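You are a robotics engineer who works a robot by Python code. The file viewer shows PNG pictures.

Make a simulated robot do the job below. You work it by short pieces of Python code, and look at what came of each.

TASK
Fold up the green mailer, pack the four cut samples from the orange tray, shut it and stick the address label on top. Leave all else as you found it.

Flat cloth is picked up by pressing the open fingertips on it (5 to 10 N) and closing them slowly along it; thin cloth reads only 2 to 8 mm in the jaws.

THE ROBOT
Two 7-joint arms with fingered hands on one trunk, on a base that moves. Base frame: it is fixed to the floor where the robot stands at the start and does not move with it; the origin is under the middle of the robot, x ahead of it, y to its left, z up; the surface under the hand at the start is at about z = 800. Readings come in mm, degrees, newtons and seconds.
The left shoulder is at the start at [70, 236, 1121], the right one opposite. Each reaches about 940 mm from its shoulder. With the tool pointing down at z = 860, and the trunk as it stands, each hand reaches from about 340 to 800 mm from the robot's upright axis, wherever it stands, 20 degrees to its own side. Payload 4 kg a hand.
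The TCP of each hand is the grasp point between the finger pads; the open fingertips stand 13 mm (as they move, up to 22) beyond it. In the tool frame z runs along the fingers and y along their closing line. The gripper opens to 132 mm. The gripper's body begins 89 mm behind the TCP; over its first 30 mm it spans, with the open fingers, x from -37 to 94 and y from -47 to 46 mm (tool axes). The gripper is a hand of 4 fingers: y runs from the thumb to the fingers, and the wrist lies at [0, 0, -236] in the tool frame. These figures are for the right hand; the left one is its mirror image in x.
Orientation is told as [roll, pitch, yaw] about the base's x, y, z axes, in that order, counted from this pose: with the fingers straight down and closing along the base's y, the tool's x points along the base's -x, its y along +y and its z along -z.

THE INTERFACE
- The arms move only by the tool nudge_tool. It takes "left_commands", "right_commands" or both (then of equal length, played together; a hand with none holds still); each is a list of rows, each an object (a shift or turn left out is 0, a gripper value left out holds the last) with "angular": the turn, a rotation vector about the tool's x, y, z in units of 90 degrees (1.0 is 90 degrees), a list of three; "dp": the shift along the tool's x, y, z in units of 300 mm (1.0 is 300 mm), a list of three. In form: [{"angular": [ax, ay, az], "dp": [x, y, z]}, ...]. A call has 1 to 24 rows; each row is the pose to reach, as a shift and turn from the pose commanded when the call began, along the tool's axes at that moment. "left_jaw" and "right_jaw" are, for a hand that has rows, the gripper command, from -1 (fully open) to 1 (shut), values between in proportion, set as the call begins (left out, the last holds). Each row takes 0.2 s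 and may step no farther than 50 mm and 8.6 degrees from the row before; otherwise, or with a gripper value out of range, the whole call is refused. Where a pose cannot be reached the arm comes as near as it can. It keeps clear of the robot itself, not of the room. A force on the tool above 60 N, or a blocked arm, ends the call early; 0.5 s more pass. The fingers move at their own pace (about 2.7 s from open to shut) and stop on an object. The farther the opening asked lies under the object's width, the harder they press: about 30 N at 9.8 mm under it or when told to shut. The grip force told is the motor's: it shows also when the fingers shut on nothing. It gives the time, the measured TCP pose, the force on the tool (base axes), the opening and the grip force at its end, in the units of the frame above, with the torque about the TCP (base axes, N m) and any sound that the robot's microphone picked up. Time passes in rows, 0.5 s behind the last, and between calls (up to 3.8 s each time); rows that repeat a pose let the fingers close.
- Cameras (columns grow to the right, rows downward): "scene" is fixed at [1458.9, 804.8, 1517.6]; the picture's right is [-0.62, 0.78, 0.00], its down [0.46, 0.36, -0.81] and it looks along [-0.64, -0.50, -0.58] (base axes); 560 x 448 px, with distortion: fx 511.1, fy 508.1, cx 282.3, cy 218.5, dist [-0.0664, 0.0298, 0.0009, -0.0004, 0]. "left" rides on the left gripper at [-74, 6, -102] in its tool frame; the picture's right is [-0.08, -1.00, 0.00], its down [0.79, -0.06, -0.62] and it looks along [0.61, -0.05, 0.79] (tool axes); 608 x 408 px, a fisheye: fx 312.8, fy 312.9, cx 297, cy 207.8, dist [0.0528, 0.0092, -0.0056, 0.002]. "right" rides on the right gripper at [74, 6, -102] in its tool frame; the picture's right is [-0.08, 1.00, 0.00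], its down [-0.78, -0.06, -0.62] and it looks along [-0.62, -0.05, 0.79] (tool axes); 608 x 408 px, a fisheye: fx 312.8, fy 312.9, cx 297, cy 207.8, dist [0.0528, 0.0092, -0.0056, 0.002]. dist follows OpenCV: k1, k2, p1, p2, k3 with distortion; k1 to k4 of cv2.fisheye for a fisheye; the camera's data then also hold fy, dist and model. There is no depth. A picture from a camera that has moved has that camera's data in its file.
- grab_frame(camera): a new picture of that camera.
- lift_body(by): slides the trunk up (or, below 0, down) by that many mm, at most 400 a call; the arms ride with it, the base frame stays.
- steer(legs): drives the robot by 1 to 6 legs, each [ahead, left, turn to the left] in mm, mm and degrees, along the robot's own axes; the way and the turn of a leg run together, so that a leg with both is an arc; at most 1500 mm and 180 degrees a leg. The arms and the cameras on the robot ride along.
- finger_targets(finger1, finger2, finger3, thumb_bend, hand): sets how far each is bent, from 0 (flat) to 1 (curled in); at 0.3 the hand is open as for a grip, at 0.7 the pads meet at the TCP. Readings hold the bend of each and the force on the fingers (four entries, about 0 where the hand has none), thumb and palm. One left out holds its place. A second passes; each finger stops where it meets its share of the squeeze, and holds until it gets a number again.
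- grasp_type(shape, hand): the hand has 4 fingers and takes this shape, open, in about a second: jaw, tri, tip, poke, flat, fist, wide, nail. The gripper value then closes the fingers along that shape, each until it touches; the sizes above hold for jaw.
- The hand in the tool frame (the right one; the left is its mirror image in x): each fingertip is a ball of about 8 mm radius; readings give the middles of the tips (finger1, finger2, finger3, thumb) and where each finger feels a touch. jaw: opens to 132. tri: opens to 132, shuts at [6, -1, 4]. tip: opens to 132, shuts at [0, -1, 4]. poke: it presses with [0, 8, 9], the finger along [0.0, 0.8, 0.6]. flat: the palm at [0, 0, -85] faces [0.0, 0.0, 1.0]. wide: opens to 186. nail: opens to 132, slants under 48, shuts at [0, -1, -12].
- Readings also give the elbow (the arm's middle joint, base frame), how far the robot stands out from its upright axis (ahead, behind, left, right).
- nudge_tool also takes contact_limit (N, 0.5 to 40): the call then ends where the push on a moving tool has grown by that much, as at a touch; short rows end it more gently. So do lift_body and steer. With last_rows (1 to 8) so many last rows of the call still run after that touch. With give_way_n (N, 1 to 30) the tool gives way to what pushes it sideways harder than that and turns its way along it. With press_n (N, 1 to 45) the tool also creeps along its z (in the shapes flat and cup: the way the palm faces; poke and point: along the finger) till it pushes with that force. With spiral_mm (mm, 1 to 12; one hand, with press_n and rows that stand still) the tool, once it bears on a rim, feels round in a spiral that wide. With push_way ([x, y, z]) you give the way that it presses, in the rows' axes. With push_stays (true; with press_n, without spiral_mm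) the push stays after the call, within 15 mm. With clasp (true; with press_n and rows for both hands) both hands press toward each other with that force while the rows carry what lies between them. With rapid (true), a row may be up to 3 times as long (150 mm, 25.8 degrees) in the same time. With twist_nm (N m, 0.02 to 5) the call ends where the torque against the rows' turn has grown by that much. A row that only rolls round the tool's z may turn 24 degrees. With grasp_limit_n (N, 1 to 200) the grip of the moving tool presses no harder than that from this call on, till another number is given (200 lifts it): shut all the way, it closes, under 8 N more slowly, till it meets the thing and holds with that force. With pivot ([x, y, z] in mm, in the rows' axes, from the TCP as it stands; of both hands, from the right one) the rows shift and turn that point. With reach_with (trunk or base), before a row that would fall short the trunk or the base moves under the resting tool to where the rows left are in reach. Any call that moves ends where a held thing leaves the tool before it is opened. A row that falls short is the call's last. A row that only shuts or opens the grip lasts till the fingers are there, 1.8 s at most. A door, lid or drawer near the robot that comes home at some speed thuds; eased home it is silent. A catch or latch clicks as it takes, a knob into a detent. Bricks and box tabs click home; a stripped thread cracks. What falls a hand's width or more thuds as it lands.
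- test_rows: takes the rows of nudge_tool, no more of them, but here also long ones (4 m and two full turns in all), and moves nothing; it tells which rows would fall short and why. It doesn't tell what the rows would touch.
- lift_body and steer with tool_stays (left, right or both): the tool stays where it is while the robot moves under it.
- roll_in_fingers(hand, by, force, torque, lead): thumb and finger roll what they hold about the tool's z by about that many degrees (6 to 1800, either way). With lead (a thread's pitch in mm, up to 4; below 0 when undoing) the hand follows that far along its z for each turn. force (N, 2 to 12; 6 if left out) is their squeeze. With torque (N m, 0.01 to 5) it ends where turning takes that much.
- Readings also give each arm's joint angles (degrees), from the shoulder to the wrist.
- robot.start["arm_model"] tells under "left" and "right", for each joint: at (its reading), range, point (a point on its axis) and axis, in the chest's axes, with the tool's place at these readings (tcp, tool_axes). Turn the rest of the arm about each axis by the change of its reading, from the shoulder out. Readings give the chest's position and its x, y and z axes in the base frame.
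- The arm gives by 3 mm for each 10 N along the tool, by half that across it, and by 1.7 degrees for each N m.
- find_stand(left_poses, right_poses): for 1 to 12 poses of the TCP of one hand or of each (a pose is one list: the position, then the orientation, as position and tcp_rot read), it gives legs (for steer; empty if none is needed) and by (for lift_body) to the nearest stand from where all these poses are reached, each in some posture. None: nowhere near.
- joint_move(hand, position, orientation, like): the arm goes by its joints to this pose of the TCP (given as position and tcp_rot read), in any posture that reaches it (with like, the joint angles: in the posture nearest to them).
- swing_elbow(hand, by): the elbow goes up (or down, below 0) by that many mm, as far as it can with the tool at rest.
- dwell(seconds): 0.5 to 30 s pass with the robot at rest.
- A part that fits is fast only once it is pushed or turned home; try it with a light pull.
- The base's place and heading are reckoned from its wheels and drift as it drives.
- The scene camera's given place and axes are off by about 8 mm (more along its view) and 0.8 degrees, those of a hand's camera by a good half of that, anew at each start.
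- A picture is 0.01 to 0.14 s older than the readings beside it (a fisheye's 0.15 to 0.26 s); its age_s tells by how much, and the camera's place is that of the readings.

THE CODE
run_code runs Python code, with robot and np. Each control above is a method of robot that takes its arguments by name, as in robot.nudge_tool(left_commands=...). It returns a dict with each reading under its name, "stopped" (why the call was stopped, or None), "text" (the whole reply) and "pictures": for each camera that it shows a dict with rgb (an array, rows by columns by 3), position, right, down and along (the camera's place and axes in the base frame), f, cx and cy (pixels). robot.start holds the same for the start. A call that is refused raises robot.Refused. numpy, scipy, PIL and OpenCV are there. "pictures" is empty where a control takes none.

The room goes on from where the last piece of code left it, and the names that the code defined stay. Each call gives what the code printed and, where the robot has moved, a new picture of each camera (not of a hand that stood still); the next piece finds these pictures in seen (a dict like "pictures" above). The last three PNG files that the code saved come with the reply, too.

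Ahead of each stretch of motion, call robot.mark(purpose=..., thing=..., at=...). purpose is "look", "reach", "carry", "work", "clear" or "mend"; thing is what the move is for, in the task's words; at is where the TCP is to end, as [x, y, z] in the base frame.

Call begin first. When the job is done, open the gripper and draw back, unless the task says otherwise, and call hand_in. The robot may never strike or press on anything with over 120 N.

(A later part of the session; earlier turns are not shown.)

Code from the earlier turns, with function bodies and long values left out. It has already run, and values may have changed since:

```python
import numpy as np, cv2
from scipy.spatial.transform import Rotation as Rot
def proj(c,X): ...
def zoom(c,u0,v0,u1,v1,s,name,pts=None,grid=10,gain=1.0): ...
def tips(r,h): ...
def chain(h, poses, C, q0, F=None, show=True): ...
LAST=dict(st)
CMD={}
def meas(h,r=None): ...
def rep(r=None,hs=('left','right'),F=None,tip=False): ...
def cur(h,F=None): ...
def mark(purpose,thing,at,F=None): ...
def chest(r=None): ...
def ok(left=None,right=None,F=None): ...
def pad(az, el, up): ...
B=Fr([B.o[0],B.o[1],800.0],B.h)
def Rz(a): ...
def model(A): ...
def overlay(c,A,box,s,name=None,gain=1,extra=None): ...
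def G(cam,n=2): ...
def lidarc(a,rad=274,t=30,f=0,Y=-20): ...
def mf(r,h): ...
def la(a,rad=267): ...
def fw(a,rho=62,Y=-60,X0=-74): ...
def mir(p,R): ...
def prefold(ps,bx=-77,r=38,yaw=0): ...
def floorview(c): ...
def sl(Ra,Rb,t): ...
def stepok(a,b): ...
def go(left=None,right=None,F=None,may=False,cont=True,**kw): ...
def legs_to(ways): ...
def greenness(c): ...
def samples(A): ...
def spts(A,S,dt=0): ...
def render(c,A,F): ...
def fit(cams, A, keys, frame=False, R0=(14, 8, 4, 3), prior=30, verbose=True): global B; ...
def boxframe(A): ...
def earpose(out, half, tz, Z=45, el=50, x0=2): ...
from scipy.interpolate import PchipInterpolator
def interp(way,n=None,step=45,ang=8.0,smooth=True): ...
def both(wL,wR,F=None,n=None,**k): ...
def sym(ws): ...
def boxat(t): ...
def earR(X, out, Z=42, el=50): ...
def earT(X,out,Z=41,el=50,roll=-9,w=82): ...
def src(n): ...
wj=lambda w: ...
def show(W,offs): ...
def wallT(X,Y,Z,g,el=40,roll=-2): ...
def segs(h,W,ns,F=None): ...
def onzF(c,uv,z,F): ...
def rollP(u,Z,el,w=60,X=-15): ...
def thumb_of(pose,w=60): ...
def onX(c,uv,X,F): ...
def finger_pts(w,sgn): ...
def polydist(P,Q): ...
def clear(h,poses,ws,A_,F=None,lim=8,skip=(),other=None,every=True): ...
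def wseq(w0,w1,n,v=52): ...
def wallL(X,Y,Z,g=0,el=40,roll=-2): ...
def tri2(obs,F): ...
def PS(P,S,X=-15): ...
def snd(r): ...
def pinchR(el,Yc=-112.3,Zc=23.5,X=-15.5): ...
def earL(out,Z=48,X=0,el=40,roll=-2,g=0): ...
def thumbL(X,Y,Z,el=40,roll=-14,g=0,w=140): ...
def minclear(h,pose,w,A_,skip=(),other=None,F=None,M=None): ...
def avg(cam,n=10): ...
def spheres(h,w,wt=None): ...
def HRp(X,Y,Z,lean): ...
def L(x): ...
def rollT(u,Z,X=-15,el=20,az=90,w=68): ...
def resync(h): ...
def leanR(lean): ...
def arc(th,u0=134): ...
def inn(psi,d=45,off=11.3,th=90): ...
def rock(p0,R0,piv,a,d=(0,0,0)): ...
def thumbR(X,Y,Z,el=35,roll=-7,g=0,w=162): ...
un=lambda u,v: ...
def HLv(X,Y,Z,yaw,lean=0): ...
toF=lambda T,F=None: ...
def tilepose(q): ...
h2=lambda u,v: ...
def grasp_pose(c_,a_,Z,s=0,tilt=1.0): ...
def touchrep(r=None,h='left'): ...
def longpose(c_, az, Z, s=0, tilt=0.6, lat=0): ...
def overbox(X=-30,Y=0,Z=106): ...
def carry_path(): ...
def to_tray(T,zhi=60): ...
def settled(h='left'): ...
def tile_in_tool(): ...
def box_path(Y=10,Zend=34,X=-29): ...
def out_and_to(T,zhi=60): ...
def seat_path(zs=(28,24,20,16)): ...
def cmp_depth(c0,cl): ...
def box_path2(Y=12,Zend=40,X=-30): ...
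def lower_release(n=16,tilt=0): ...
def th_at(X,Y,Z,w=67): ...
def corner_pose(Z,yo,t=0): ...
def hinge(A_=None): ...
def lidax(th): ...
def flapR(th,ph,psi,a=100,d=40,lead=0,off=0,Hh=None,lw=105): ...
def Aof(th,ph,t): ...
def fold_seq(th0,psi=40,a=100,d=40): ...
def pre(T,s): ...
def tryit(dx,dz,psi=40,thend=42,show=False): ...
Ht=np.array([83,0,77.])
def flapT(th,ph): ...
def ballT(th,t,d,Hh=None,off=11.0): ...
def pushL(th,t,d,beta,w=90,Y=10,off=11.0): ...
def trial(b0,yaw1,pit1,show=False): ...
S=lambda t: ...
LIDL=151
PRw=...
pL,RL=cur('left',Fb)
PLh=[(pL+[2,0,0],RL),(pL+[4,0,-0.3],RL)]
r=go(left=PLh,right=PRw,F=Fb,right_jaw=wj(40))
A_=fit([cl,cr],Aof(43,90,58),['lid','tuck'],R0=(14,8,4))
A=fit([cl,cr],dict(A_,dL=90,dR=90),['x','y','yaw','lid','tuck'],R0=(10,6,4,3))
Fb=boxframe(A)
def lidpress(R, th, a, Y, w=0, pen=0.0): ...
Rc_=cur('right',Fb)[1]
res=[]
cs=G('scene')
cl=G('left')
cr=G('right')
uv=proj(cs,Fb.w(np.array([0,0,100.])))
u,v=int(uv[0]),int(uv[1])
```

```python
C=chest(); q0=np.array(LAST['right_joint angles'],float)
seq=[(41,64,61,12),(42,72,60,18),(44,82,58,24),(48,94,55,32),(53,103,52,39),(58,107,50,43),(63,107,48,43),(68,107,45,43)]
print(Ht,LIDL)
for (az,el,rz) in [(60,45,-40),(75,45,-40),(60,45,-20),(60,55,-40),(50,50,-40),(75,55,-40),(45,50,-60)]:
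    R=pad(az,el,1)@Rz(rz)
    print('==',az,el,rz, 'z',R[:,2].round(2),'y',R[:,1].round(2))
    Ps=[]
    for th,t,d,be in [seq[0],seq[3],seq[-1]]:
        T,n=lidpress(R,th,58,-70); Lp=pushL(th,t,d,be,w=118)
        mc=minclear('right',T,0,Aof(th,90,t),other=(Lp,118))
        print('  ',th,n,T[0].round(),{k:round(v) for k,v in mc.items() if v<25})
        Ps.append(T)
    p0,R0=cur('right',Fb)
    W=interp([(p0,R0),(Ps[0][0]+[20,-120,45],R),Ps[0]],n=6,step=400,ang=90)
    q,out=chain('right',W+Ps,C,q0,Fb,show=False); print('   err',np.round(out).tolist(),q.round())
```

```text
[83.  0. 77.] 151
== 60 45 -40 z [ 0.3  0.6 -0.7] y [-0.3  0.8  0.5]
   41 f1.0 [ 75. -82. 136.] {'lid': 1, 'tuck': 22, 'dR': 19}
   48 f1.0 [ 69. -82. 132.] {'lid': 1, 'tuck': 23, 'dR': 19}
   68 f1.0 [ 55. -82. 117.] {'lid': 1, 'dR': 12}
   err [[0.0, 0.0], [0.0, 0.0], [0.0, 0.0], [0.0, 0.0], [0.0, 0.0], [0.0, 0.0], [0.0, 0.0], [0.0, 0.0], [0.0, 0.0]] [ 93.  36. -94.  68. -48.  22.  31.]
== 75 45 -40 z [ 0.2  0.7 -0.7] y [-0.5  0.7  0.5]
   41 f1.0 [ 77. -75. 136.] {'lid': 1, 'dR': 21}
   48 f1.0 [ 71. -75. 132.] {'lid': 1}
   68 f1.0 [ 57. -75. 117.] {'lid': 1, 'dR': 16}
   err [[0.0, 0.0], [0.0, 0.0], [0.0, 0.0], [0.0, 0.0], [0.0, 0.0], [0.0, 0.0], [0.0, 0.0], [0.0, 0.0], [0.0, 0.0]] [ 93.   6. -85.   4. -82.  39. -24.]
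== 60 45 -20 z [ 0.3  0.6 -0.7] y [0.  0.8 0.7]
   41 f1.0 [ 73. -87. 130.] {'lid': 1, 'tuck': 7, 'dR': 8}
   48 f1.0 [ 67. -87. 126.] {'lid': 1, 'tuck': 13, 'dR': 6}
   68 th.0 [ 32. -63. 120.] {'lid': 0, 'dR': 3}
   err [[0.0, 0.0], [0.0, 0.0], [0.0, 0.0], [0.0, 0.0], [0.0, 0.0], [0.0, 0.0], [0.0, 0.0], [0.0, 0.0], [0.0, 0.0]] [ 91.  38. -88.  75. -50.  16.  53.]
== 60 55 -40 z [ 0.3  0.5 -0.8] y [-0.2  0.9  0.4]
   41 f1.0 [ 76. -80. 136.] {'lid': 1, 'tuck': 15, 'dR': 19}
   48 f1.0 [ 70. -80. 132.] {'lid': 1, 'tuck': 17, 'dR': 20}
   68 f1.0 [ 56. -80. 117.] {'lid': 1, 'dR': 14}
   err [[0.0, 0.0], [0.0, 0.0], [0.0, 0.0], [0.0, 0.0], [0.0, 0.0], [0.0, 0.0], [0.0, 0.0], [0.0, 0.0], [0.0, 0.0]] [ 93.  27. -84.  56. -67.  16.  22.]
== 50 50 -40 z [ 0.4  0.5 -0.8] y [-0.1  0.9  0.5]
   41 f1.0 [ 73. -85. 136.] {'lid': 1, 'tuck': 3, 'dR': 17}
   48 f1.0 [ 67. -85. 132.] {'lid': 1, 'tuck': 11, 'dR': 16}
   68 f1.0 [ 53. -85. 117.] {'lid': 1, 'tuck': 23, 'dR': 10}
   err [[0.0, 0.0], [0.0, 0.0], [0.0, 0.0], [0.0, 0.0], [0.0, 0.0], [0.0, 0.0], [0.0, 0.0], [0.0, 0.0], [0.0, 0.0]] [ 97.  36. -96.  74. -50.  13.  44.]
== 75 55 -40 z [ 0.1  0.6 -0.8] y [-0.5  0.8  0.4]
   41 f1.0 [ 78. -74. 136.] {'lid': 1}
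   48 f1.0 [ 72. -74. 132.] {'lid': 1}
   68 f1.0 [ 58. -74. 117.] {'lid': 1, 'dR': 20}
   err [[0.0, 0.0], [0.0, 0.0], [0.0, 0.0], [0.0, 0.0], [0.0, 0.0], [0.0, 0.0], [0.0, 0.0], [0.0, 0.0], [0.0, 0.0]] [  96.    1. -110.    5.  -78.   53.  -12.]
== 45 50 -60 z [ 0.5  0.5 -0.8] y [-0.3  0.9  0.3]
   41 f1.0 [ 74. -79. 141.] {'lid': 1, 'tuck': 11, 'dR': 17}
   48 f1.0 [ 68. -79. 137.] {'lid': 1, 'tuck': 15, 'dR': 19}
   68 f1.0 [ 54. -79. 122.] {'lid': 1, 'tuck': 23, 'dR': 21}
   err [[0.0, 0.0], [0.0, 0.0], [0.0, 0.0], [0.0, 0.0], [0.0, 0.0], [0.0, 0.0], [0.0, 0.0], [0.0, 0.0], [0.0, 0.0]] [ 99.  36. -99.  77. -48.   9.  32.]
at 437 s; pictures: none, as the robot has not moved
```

```python
RL=pad(62,45,1)@Rz(-40)
th0=A['lid']+A['Bk']-90; print(th0)
T0,n=lidpress(RL,th0,58,-68); ea,en=lidax(th0)
p0,R0=cur('right',Fb)
W=interp([(p0,R0),(np.array([10,-205,168.]),Rot.from_matrix([R0,RL]).mean(weights=[0.35,0.65]).as_matrix()),(T0[0]-22*en+[0,-45,4],RL),(T0[0]-12*en,RL)],step=36,ang=7)
print(len(W))
clear('right',W,np.linspace(41,0,len(W)),A,other=[(cur('left',Fb),117)],lim=14)
print(ok(right=W,F=Fb)); print(wj(0),wj(2))
```

```text
40.78274750481296
9
0 [ -77 -223  157] w41 
1 [ -47 -219  163] w36 
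2 [ -18 -213  167] w31 
3 [   9 -205  168] w26 
4 [  39 -191  166] w20 
5 [  66 -170  163] w15 
6 [  87 -143  158] w10 
7 [  92 -111  152] w5 
8 [ 85 -79 144] w0 lid:f1.0 13
True
1.0 0.978494623655914
at 437 s; pictures: scene
```

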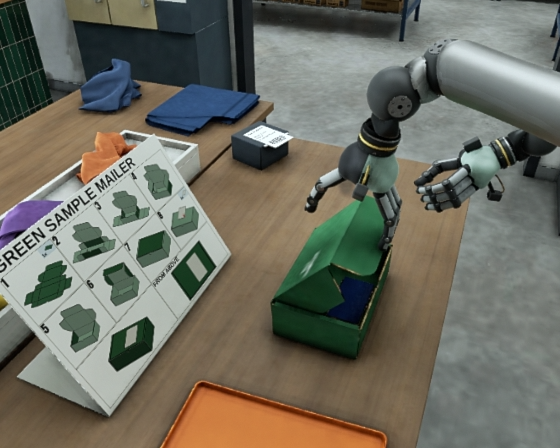

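```python
mark('reach','green mailer lid',T0[0],Fb)
r=go(right=W,F=Fb,right_jaw=wj(2),quiet=True)
rep(F=Fb,tip=True)
W2=[(T0[0]+s*en,RL) for s in (-8,-4,-1,2,5)]
r=go(right=W2,F=Fb,contact_limit=1.5,quiet=True)
rep(F=Fb,tip=True)
```

```text
t 439.7 stopped: None {}
  left [-14.7  10.7 204.6] z [ 0.2   0.   -0.98] y [-0.98 -0.01 -0.2 ] F [-2.2  0.2  2.5] w 119.0 g 0.1 ff [0.8, 0.7, 3.4, 0.1, 0.0, 0.0] q [ 125  -14 -134   49  -64   48  -23]
     tips [[-78.5, 33.6, 185.1], [-79.9, 11.0, 186.0], [-77.3, -12.8, 185.3], [53.4, 11.1, 214.9]]
  right [ 83.2 -78.  149.8] z [ 0.33  0.63 -0.7 ] y [-0.32  0.78  0.54] F [-0.3 -0.2 -0.3] w 0.0 g 22.0 ff [0.1, 0.1, 0.0, 0.0, 0.1, 0.0] q [ 100   31 -100   58  -47   31   31]
     tips [[63.3, -73.6, 137.7], [83.1, -68.5, 149.3], [103.7, -71.5, 159.3], [87.1, -81.6, 142.6]]
t 441.6 stopped: stopped in row 5 (right hand): the force on the tool changed by as much as was asked; the commanded pose now lies on the row's line, as far along as the tool got {}
  left [-15.3  10.3 206.4] z [ 0.2   0.   -0.98] y [-0.98 -0.01 -0.2 ] F [-1.1 -0.3  2.1] w 118.2 g 0.1 ff [0.6, 0.7, 2.6, 0.0, 0.1, 0.0] q [ 125  -15 -135   49  -64   49  -24]
     tips [[-80.8, 32.5, 188.4], [-78.1, 9.9, 188.5], [-77.8, -13.2, 187.7], [52.9, 10.6, 216.3]]
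  right [ 75.5 -78.2 133.9] z [ 0.33  0.63 -0.7 ] y [-0.32  0.78  0.54] F [-0.2 -0.4  0.2] w 0.0 g 30.2 ff [0.8, 0.0, 0.0, 0.0, 0.1, 0.0] q [ 98  33 -99  62 -46  29  31]
     tips [[55.2, -73.5, 121.5], [75.7, -67.1, 133.4], [96.3, -72.1, 142.3], [78.5, -80.1, 128.9]]
at 442 s; pictures: scene, right
```

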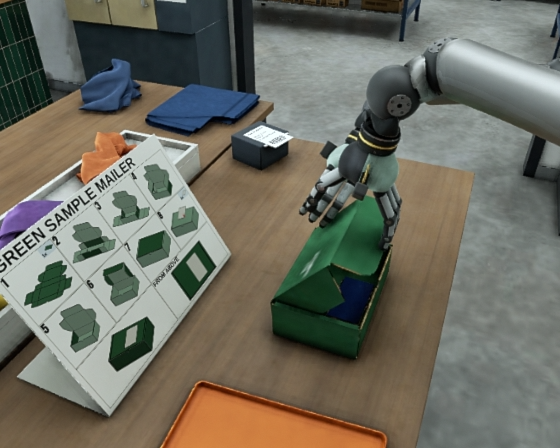

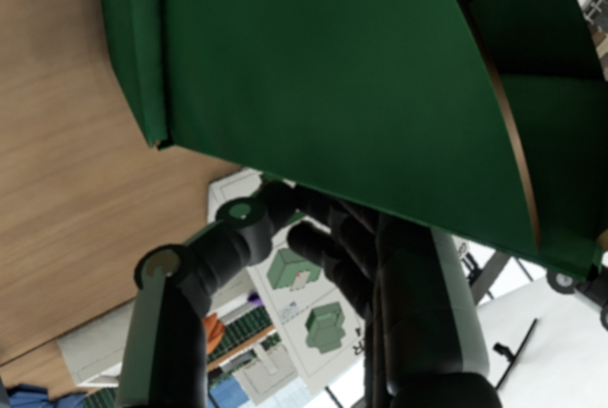

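```python
cs=G('scene'); cl=G('left'); cr=G('right')
A2=fit([cl,cr],A,['x','y','yaw','lid','tuck','Bk'],R0=(8,4,3))
overlay(cl,A2,(0,0,608,408),2,'b.png',gain=1.3)
overlay(cr,A2,(0,0,608,408),2,'c.png',gain=1.8)
print(Fb.l(B.w([A2['x'],A2['y'],0])), A2['lid']+A2['Bk']-90)
```

```text
{'x': 81.2, 'y': 224.6, 'yaw': 5.4, 'lid': 41.4, 'tuck': 61.0, 'Bk': 89.5} n [77, 43] rms 0.57 
[4.2 0.8 0. ] 40.888003522319735
at 444 s; pictures: b.png, c.png
```

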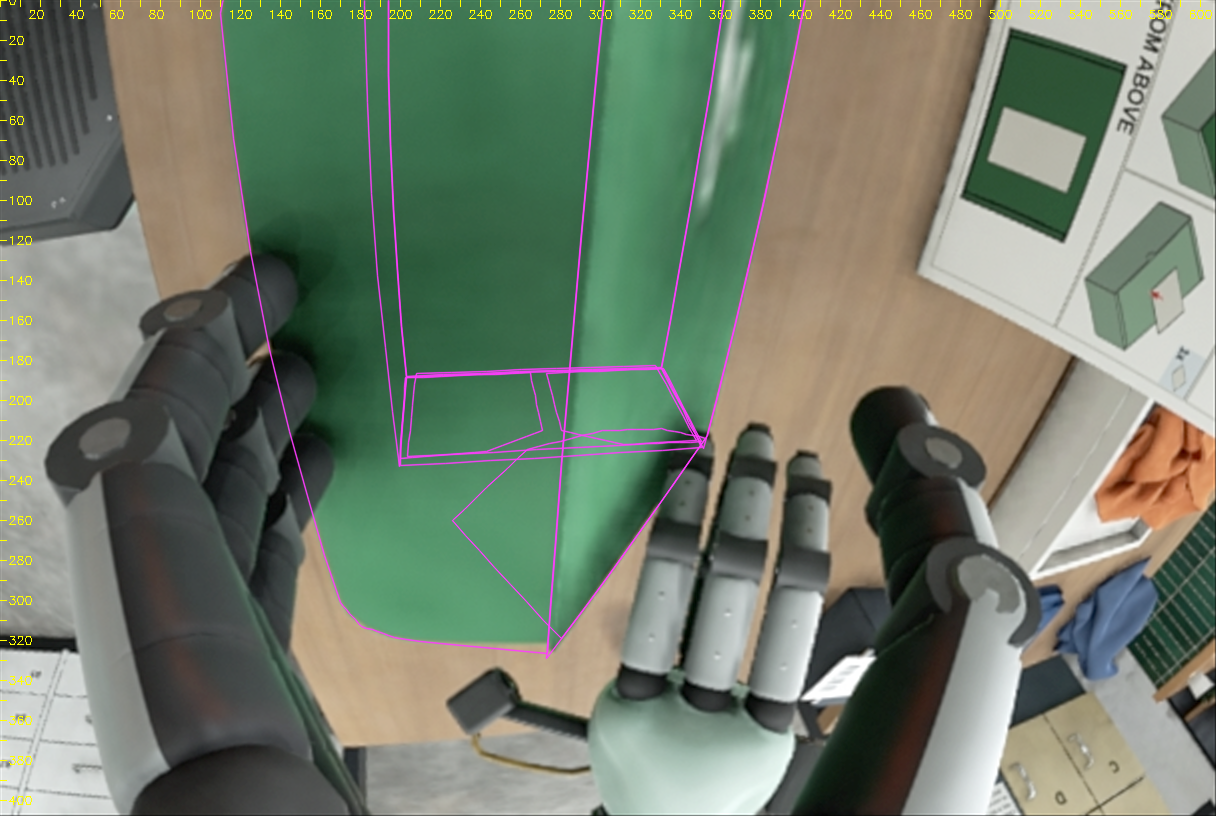

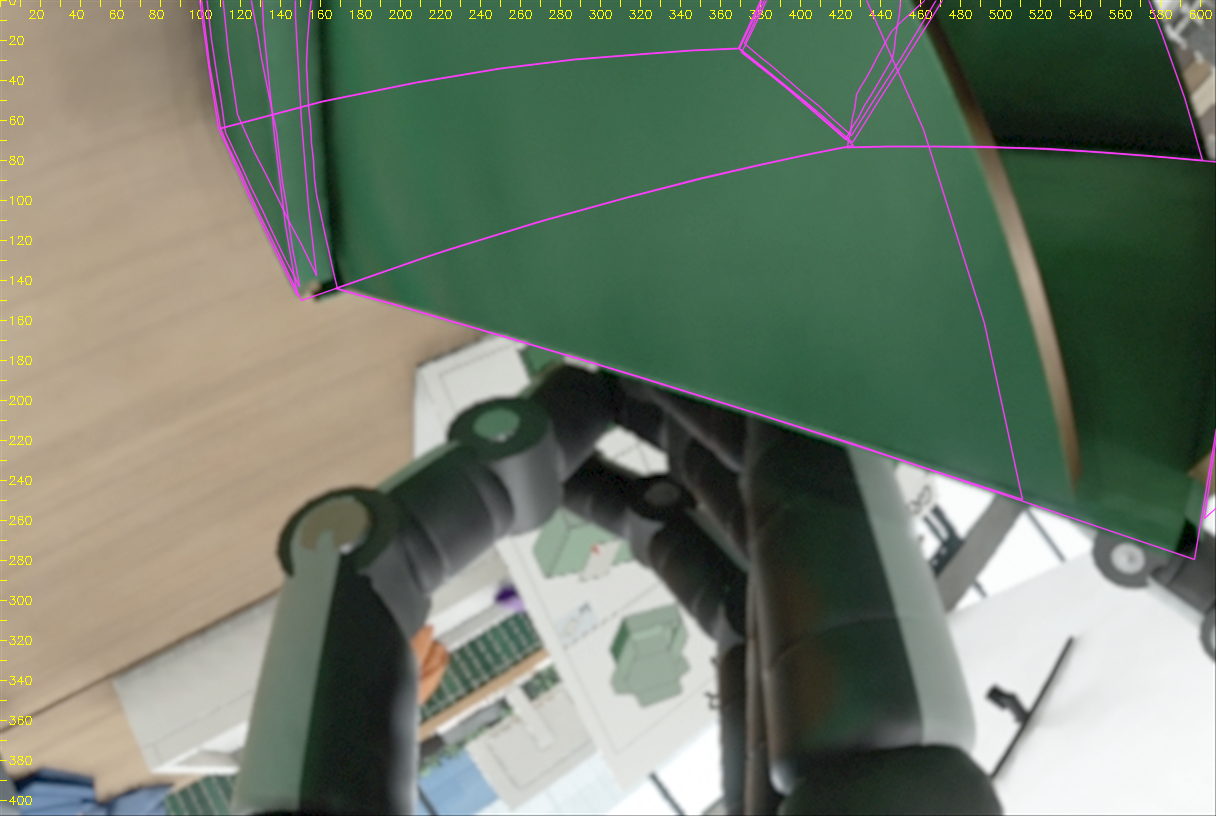

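```python
Ht=np.array([81.,0,77]); A=dict(A); A['Bk']=86.4
tpR=Fb.l(tips(LAST,'right'))[0]; pR,RR=cur('right',Fb); print(pR,Fb.l(meas('right')[0]),tpR)
pRm=Fb.l(meas('right')[0]); offR=pRm-tpR
def rightat(th,extra=1.0,a=54):
    ea,en=lidax(th); c=Ht+a*ea-(9.5-extra)*en; c[1]=tpR[1]
    return (c+offR,RL)
seq=[(42.5,69,59,17),(44.5,80,57,24),(48,92,55,32),(53,102,52,39),(58,108,50,43),(63,110,48,43),(68,110,44,43)]
print('cur left',cur('left',Fb)[0],pushL(41,61,60.3,12,w=118,off=9.5)[0], finger_pts(118,1)[0])
for th,t,d,be in seq:
    Lp=pushL(th,t,d,be,w=118,off=8.5); Rp=rightat(th)
    a_=Aof(th,90,t)
    S,N=spheres('left',118); P=Lp[0]+S[:,:3]@Lp[1].T; M={k:Fb.l(B.w(v)) for k,v in model(a_).items()}
    dd=polydist(P,M['tuck'])-S[:,3]-1.5; nt_=[i for i,n in enumerate(N) if not n.endswith('.0')]
    j=nt_[int(np.argmin(dd[nt_]))]
    mc=minclear('left',Lp,118,a_,other=(Rp,0))
    ea,en=lidax(th); et,nt=lidax(th+t); tip=Ht+LIDL*ea+69.5*et
    print(th,t,'L',Lp[0].round(),'ball',ballT(th,t,d,off=8.5).round(),'tip',tip.round(),'R',Rp[0].round(),N[j],round(dd[j],1),{k:round(v) for k,v in mc.items() if v<25})
```

```text
[ 75.5 -78.2 133.9] [ 75.5 -78.2 133.9] [ 55.2 -73.5 121.5]
cur left [-13.3  12.  206. ] [-14.5  10.  206.5] (np.float64(67.0), np.float64(5.0), 8)
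42.5 69 L [-16.  10. 199.] ball [-79.   0. 175.] tip [-86.   0. 163.] R [ 71. -78. 135.] f1.1 6.2 {'tuck': -1}
44.5 80 L [-17.  10. 191.] ball [-77.   0. 159.] tip [-82.   0. 145.] R [ 70. -78. 134.] f1.1 6.0 {'tuck': -1}
48 92 L [-19.  10. 181.] ball [-73.   0. 141.] tip [-76.   0. 125.] R [ 67. -78. 132.] f1.1 5.6 {'tuck': -1}
53 102 L [-20.  10. 170.] ball [-69.   0. 124.] tip [-69.   0. 105.] R [ 63. -78. 129.] f1.1 5.1 {'tuck': -1}
58 108 L [-22.  10. 160.] ball [-67.   0. 111.] tip [-64.   0.  90.] R [ 60. -78. 125.] f1.1 4.5 {'wF': 25, 'tuck': -1}
63 110 L [-22.  10. 148.] ball [-68.   0.  99.] tip [-62.   0.  77.] R [ 57. -78. 121.] f1.1 3.8 {'wF': 14, 'tuck': -1}
68 110 L [-23.  10. 139.] ball [-69.   0.  90.] tip [-61.   0.  64.] R [ 54. -78. 117.] f1.1 3.3 {'wF': 5, 'lid': 22, 'tuck': -1}
at 444 s; pictures: none, as the robot has not moved
```

```python
kn=np.array([(41,61,60.3,12),(42.5,69,59.7,17),(44.5,80,58.8,24),(48,92,57.6,32),(53,102,56,39),(58,108,54.5,43),(62,110,53.5,43),(66,110,52,43)])
fk=PchipInterpolator(np.arange(len(kn)),kn)
def both(s):
    th,t,d,be=fk(s); return pushL(th,t,d,be,w=118,off=8.5), rightat(th,a=53-3.5*(th-41)/25)
ss=np.linspace(0,4,9)[1:]
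WL=[both(s)[0] for s in ss]; WR=[both(s)[1] for s in ss]
print([w[0].round().tolist() for w in WL]); print([w[0].round().tolist() for w in WR])
mark('work','green mailer tuck flap',WL[-1][0],Fb)
r=go(left=WL,right=WR,F=Fb,quiet=True)
rep(F=Fb,tip=True); snd(r)
```

```text
[[-16.0, 10.0, 202.0], [-17.0, 10.0, 199.0], [-18.0, 10.0, 195.0], [-19.0, 10.0, 190.0], [-20.0, 10.0, 185.0], [-21.0, 10.0, 179.0], [-21.0, 10.0, 173.0], [-22.0, 10.0, 167.0]]
[[72.0, -78.0, 135.0], [72.0, -78.0, 134.0], [71.0, -78.0, 133.0], [71.0, -78.0, 133.0], [70.0, -78.0, 132.0], [68.0, -78.0, 131.0], [67.0, -78.0, 129.0], [65.0, -78.0, 127.0]]
t 446.7 stopped: None {}
  left [-25.4   9.7 166. ] z [ 0.62 -0.   -0.78] y [-0.78  0.   -0.62] F [-3.9  1.   0.8] w 118.0 g 0.0 ff [0.7, 0.5, 1.9, 0.0, 0.0, 0.0] q [ 127   -2 -123   89  -57   -1    0]
     tips [[-75.4, 32.4, 120.2], [-74.4, 9.7, 120.3], [-73.9, -13.6, 120.8], [30.8, 9.3, 205.8]]
  right [ 66.5 -78.4 128. ] z [ 0.33  0.63 -0.71] y [-0.31  0.78  0.54] F [ 3.  -0.3  4. ] w 0.0 g 29.8 ff [4.5, 0.0, 0.0, 0.1, 0.0, 0.0] q [ 98  34 -99  65 -46  27  32]
     tips [[46.8, -78.6, 114.4], [66.1, -65.2, 127.0], [88.7, -77.0, 135.9], [67.1, -77.9, 126.3]]
SOUND: []
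at 447 s; pictures: scene, right, left
```

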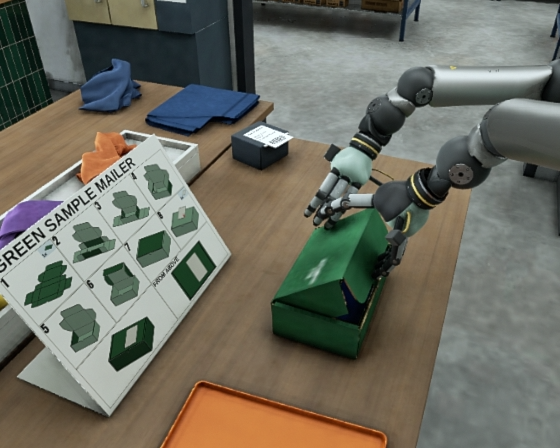

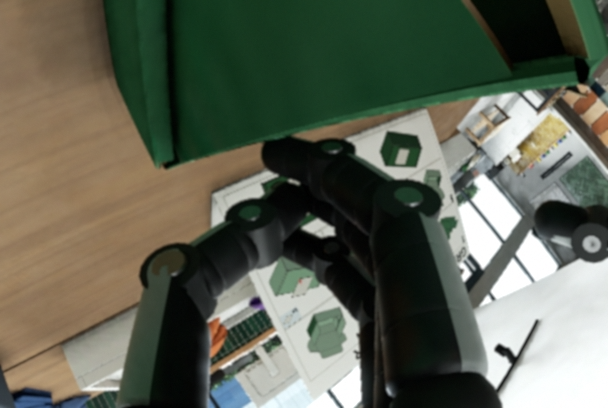

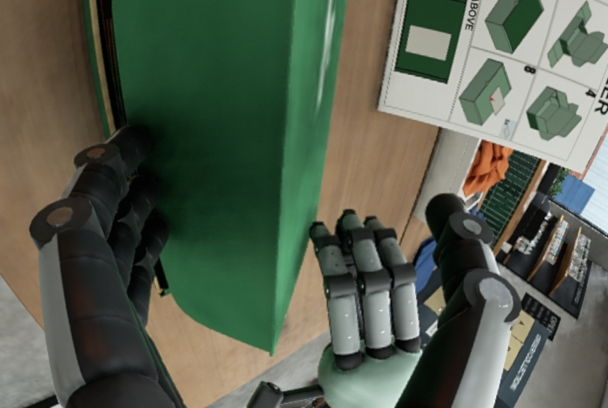

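```python
cs=G('scene'); cl=G('left'); cr=G('right')
A1=Aof(53,90,98)
A2=fit([cl,cr],A1,['x','y','yaw','lid','tuck','Bk'],R0=(12,8,4,3))
overlay(cl,A2,(0,0,608,408),2,'b.png',gain=1.5)
zoom(cl,60,0,260,360,4,'c.png',gain=1.8)
print(Fb.l(B.w([A2['x'],A2['y'],0])), A2['lid']+A2['Bk']-90)
zoom(cs,290,220,410,370,7,'a.png',gain=1.5)
M={k:Fb.l(B.w(v)) for k,v in model(A2).items()}
print(M['tuck'].round(1)); print(M['wF'].round(1)); print(CMD['left'][0]-meas('left')[0])
```

```text
{'x': 76.1, 'y': 221.8, 'yaw': 5.3, 'lid': 57.8, 'tuck': 98.1, 'Bk': 84.3} n [98, 76] rms 0.68 
[-1.2 -1.6  0. ] 52.157878109693286
[[ -37.5 -104.3  169.6]
 [ -35.9  101.7  169.6]
 [ -61.4  101.9  124.8]
 [ -67.9   97.   113.5]
 [ -70.5   84.   109.2]
 [ -71.8  -86.   109.2]
 [ -69.5  -99.   113.5]
 [ -63.1 -104.1  124.8]]
[[ -78.3 -116.4    1. ]
 [ -76.5  114.6    1. ]
 [ -76.5  114.6   77.3]
 [ -78.3 -116.4   77.3]]
[ 1.3 -3.1  0.8]
at 449 s; pictures: b.png, c.png, a.png
```

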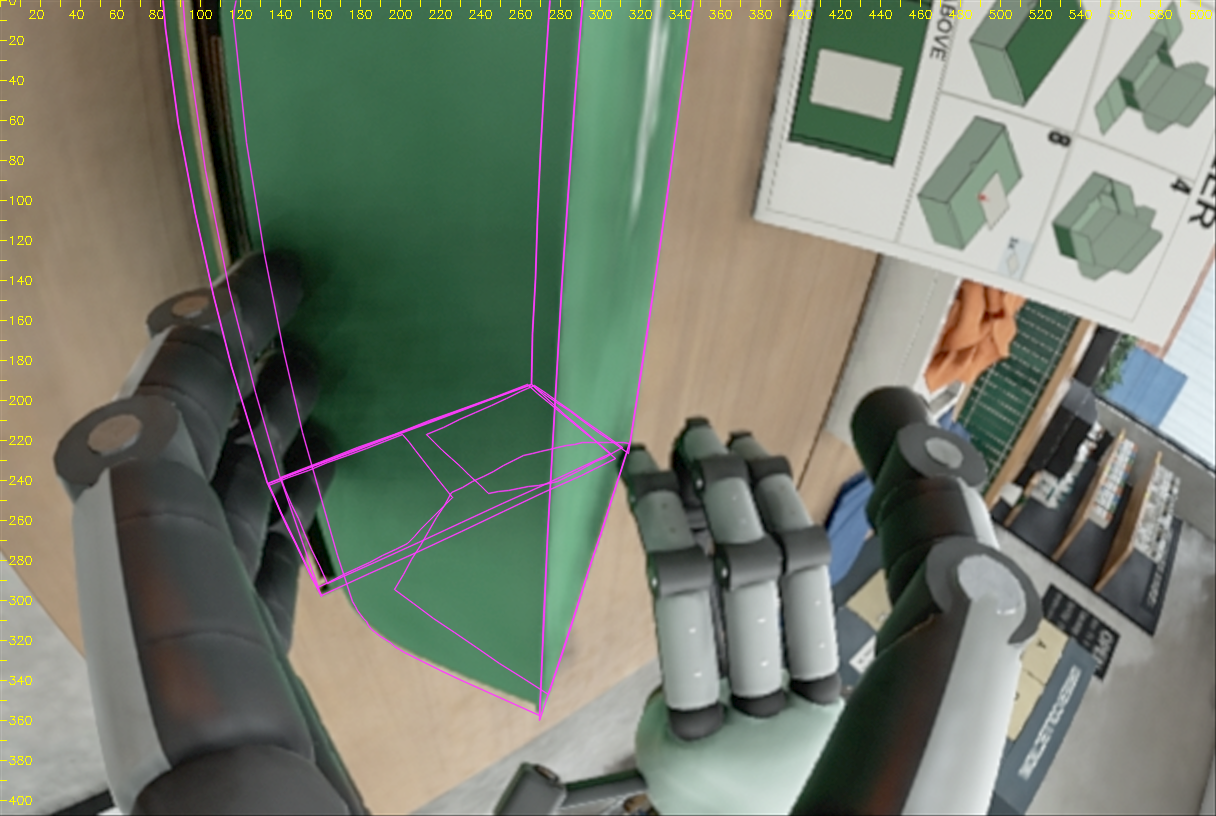

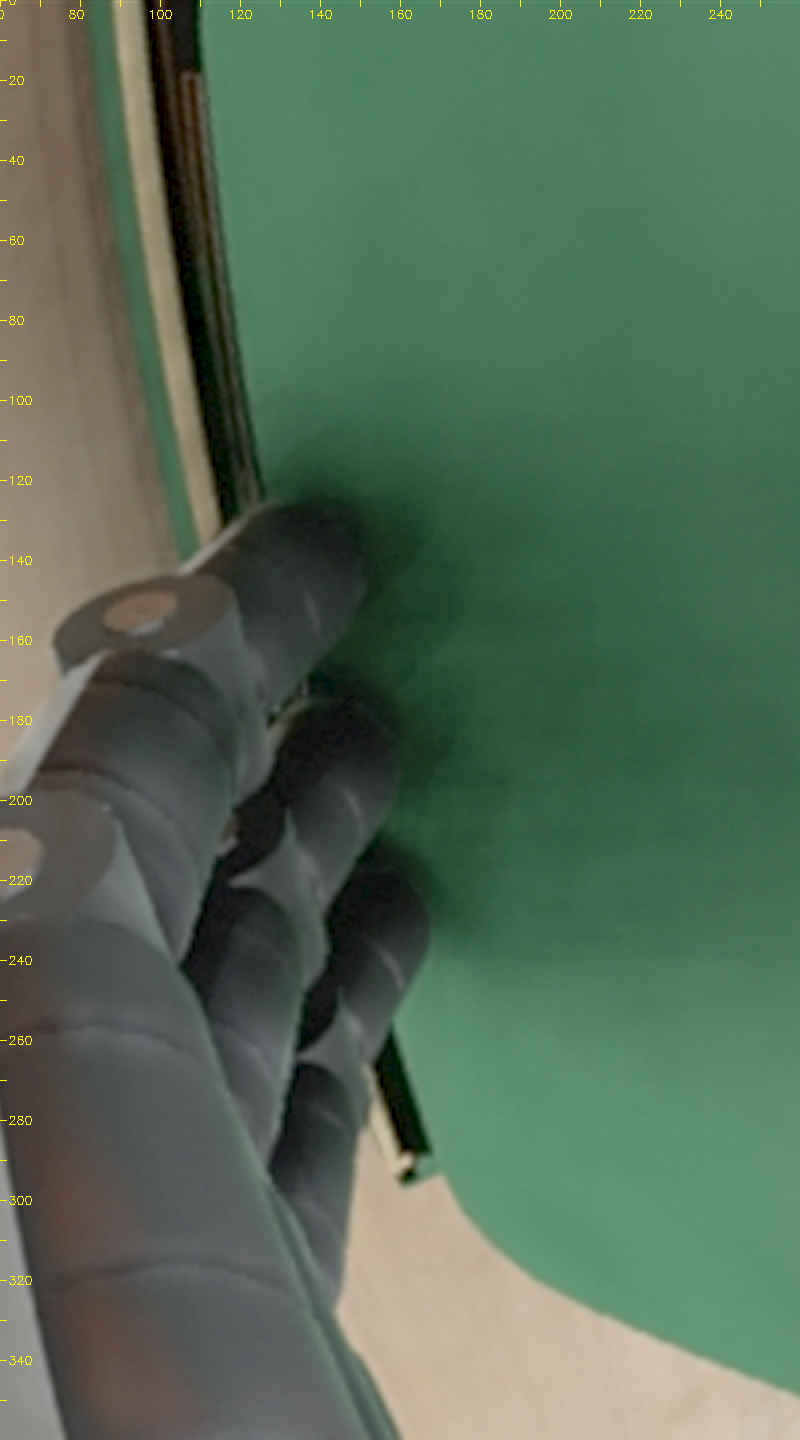

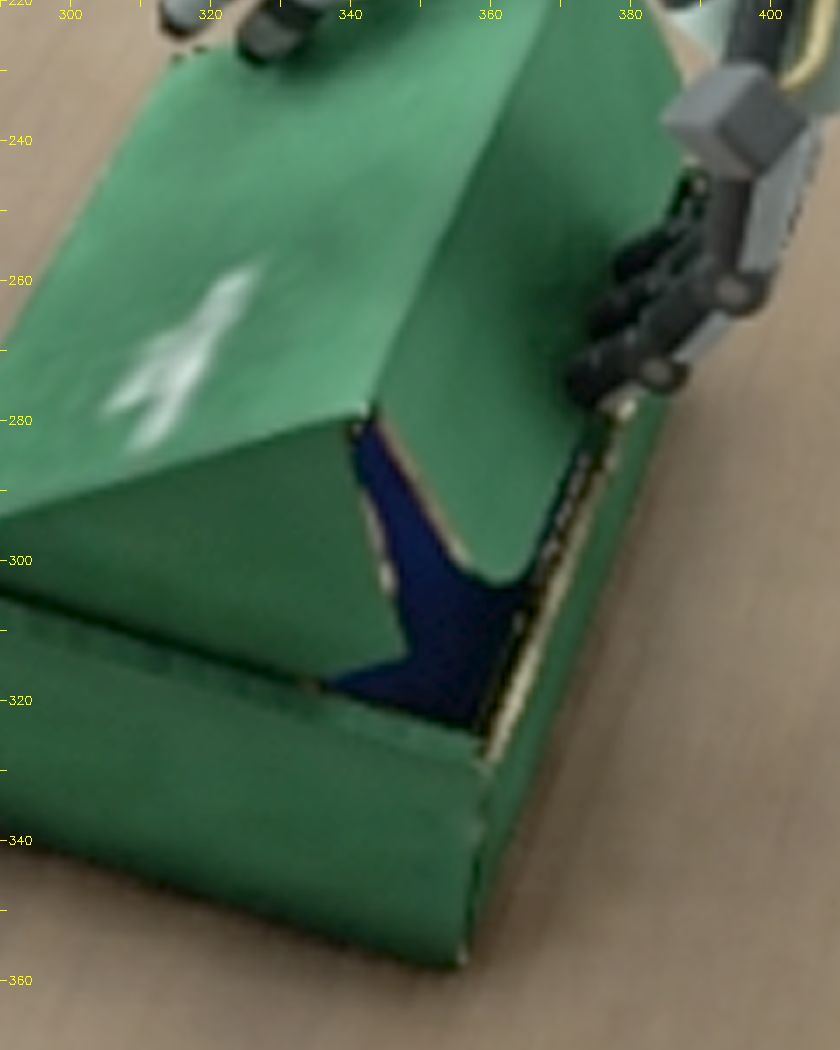

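```python
ss=np.linspace(4,7,7)[1:]
WL=[(both(s)[0][0]+np.array([2.0*min(1,(s-4)),0,0.8]),both(s)[0][1]) for s in ss]; WR=[(both(s)[1][0]+np.array([-0.3,0,-0.5]),RL) for s in ss]
print([w[0].round().tolist() for w in WL]); print([w[0].round().tolist() for w in WR])
mark('work','green mailer tuck flap',WL[-1][0],Fb)
r=go(left=WL,right=WR,F=Fb,quiet=True)
rep(F=Fb,tip=True); snd(r)
cs=G('scene'); cl=G('left'); cr=G('right')
A2=fit([cl,cr],dict(A2,lid=65+90-A2['Bk'],tuck=107),['x','y','yaw','lid','tuck','Bk'],R0=(12,8,4,3))
overlay(cl,A2,(0,0,608,408),2,'b.png',gain=1.5)
print(Fb.l(B.w([A2['x'],A2['y'],0])), A2['lid']+A2['Bk']-90)
zoom(cs,290,220,410,370,7,'a.png',gain=1.5)
M={k:Fb.l(B.w(v)) for k,v in model(A2).items()}
print(M['tuck'].round(1)); print(M['wF'].round(1))
```

```text
[[-22.0, 10.0, 162.0], [-21.0, 10.0, 156.0], [-21.0, 10.0, 151.0], [-21.0, 10.0, 146.0], [-21.0, 10.0, 142.0], [-21.0, 10.0, 137.0]]
[[64.0, -78.0, 125.0], [63.0, -78.0, 123.0], [62.0, -78.0, 121.0], [61.0, -78.0, 120.0], [60.0, -78.0, 118.0], [59.0, -78.0, 117.0]]
t 451.4 stopped: None {}
  left [-26.2   9.5 137. ] z [ 0.67  0.   -0.74] y [-0.74  0.01 -0.67] F [-2.7 -0.6 -0.5] w 118.3 g 0.0 ff [0.9, 0.6, 1.2, 0.0, 0.0, 0.0] q [ 124   -2 -125   92  -56   -9    4]
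     tips [[-73.0, 32.5, 88.1], [-72.0, 9.8, 88.2], [-72.1, -13.2, 88.6], [27.3, 8.9, 180.4]]
  right [ 61.  -79.3 120.8] z [ 0.33  0.63 -0.71] y [-0.31  0.78  0.55] F [3.1 0.6 7.3] w 0.0 g 30.3 ff [7.6, 0.0, 0.1, 0.0, 0.1, 0.0] q [ 96  35 -98  67 -45  26  32]
     tips [[41.6, -79.7, 108.6], [60.1, -65.8, 120.8], [83.2, -78.7, 129.2], [60.8, -79.0, 120.1]]
SOUND: []
{'x': 76.5, 'y': 222.1, 'yaw': 5.2, 'lid': 67.6, 'tuck': 111.3, 'Bk': 86.2} n [94, 97] rms 0.88 
[-0.7 -1.2  0. ] 63.77246540861381
[[ -56.  -103.6  143.9]
 [ -53.7  102.3  143.9]
 [ -58.2  102.4   92.6]
 [ -59.3   97.4   79.6]
 [ -59.9   84.4   74.6]
 [ -61.8  -85.6   74.6]
 [ -61.5  -98.6   79.6]
 [ -60.4 -103.6   92.6]]
[[ -78.2 -115.9    1. ]
 [ -75.6  115.1    1. ]
 [ -75.6  115.1   77.3]
 [ -78.2 -115.9   77.3]]
at 452 s; pictures: scene, right, left, b.png, a.png
```

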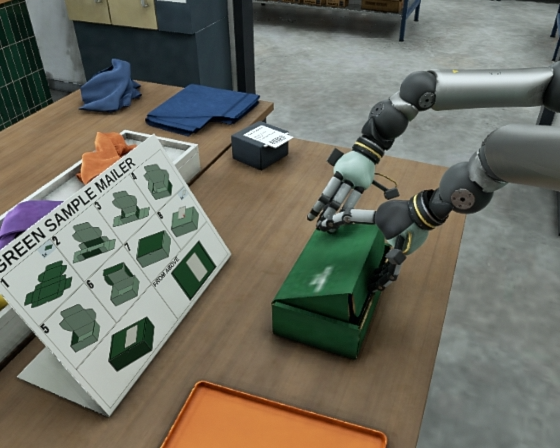

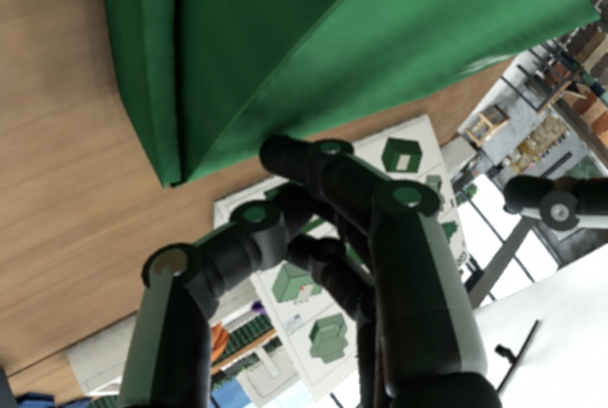

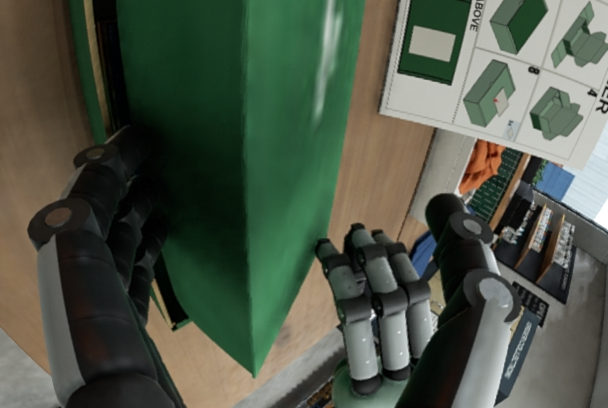

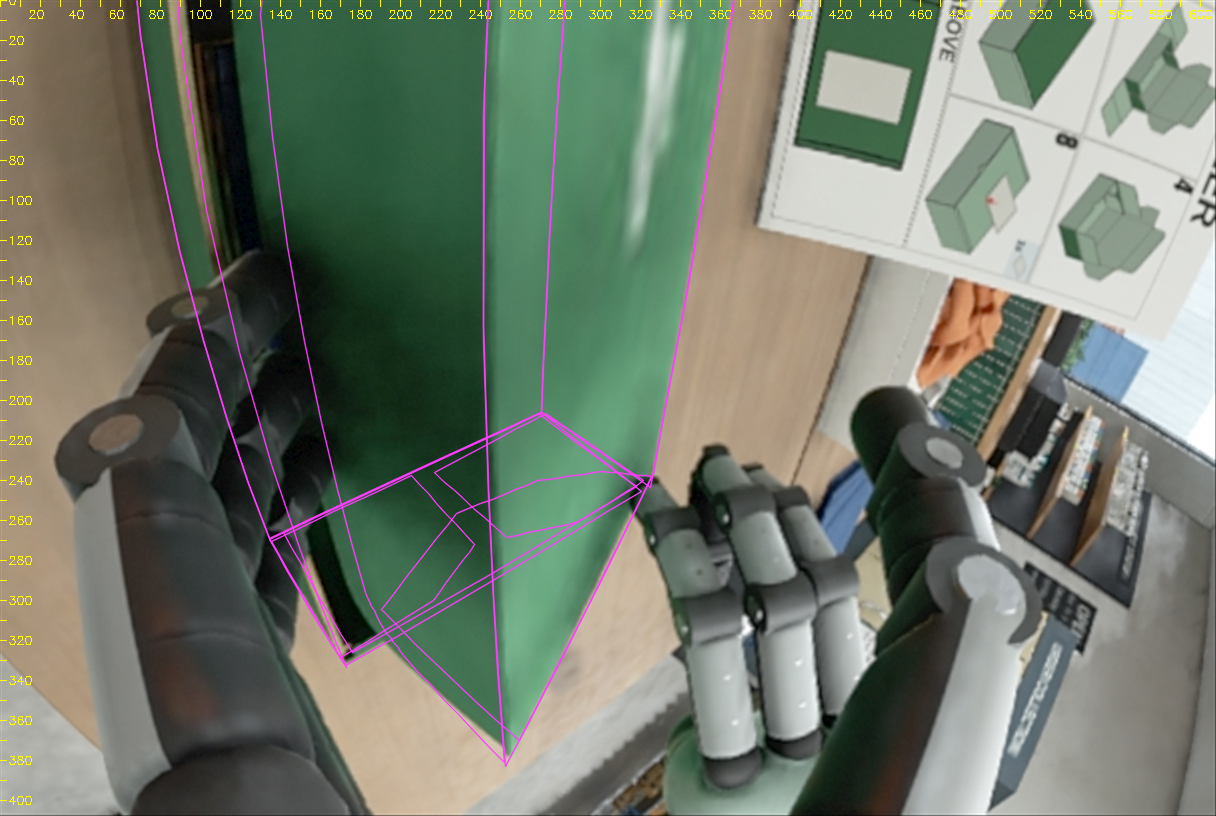

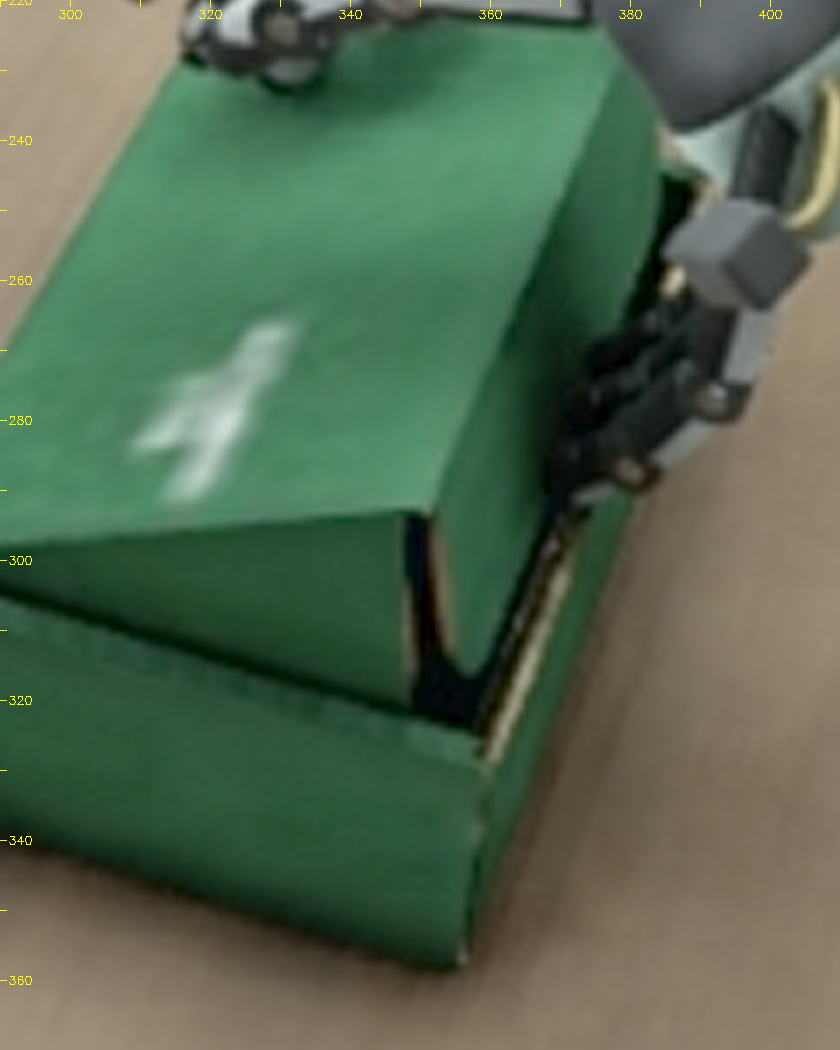

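```python
pL,RLf=cur('left',Fb); print(pL)
ths=[69,72,75,77.5]
WR=[(rightat(t_,a=53-3.5*(t_-41)/25)[0]+np.array([-0.3,0,-0.5]),RL) for t_ in ths]
WL=[(pL+np.array([-0.7*(i+1),0,0]),RLf) for i in range(4)]
print([w[0].round().tolist() for w in WR])
mark('work','green mailer lid',WR[-1][0],Fb)
r=go(left=WL,right=WR,F=Fb,quiet=True)
rep(F=Fb,tip=True); snd(r)
cs=G('scene'); cl=G('left'); cr=G('right')
A2=fit([cl,cr],dict(A2,lid=72+90-A2['Bk'],tuck=104),['x','y','yaw','lid','tuck','Bk'],R0=(12,8,4,3))
overlay(cl,A2,(0,0,608,408),2,'b.png',gain=1.5)
print(Fb.l(B.w([A2['x'],A2['y'],0])), A2['lid']+A2['Bk']-90)
zoom(cs,290,220,410,370,7,'a.png',gain=1.5)
M={k:Fb.l(B.w(v)) for k,v in model(A2).items()}
print(M['tuck'].round(1)); print(M['wF'].round(1))
```

```text
[-25.7   9.6 136.9]
[[58.0, -78.0, 114.0], [57.0, -78.0, 112.0], [57.0, -78.0, 110.0], [56.0, -78.0, 108.0]]
t 454.0 stopped: None {}
  left [-27.9   9.7 137.2] z [ 0.67  0.   -0.74] y [-0.74  0.01 -0.67] F [-3.   0.2 -2.2] w 118.1 g 0.1 ff [1.0, 1.1, 1.3, 0.1, 0.1, 0.1] q [ 124   -2 -125   92  -56   -9    4]
     tips [[-74.7, 32.8, 88.2], [-73.6, 10.1, 88.3], [-73.7, -12.9, 88.7], [25.5, 9.1, 180.7]]
  right [ 56.4 -77.8 114.5] z [ 0.33  0.63 -0.7 ] y [-0.31  0.78  0.55] F [ 1.5 -0.8 11.3] w 0.0 g 29.9 ff [11.4, 0.1, 0.0, 0.0, 0.0, 0.1] q [ 96  36 -98  68 -45  25  32]
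     tips [[37.0, -78.3, 102.2], [55.5, -64.4, 114.5], [78.3, -78.6, 121.7], [55.3, -77.3, 115.2]]
SOUND: []
{'x': 79.3, 'y': 225.9, 'yaw': 3.5, 'lid': 73.0, 'tuck': 110.3, 'Bk': 89.2} n [73, 79] rms 1.34 
[2.4 2.2 0. ] 72.15311045646337
[[-68.1 -98.1 123.6]
 [-59.8 107.8 123.6]
 [-57.6 107.7  72.1]
 [-57.2 102.7  59.1]
 [-57.5  89.7  54.1]
 [-64.3 -80.2  54.1]
 [-65.1 -93.2  59.1]
 [-65.8 -98.2  72.1]]
[[ -78.3 -110.2    1. ]
 [ -69.1  120.6    1. ]
 [ -69.1  120.6   77.3]
 [ -78.3 -110.2   77.3]]
at 455 s; pictures: scene, right, left, b.png, a.png
```

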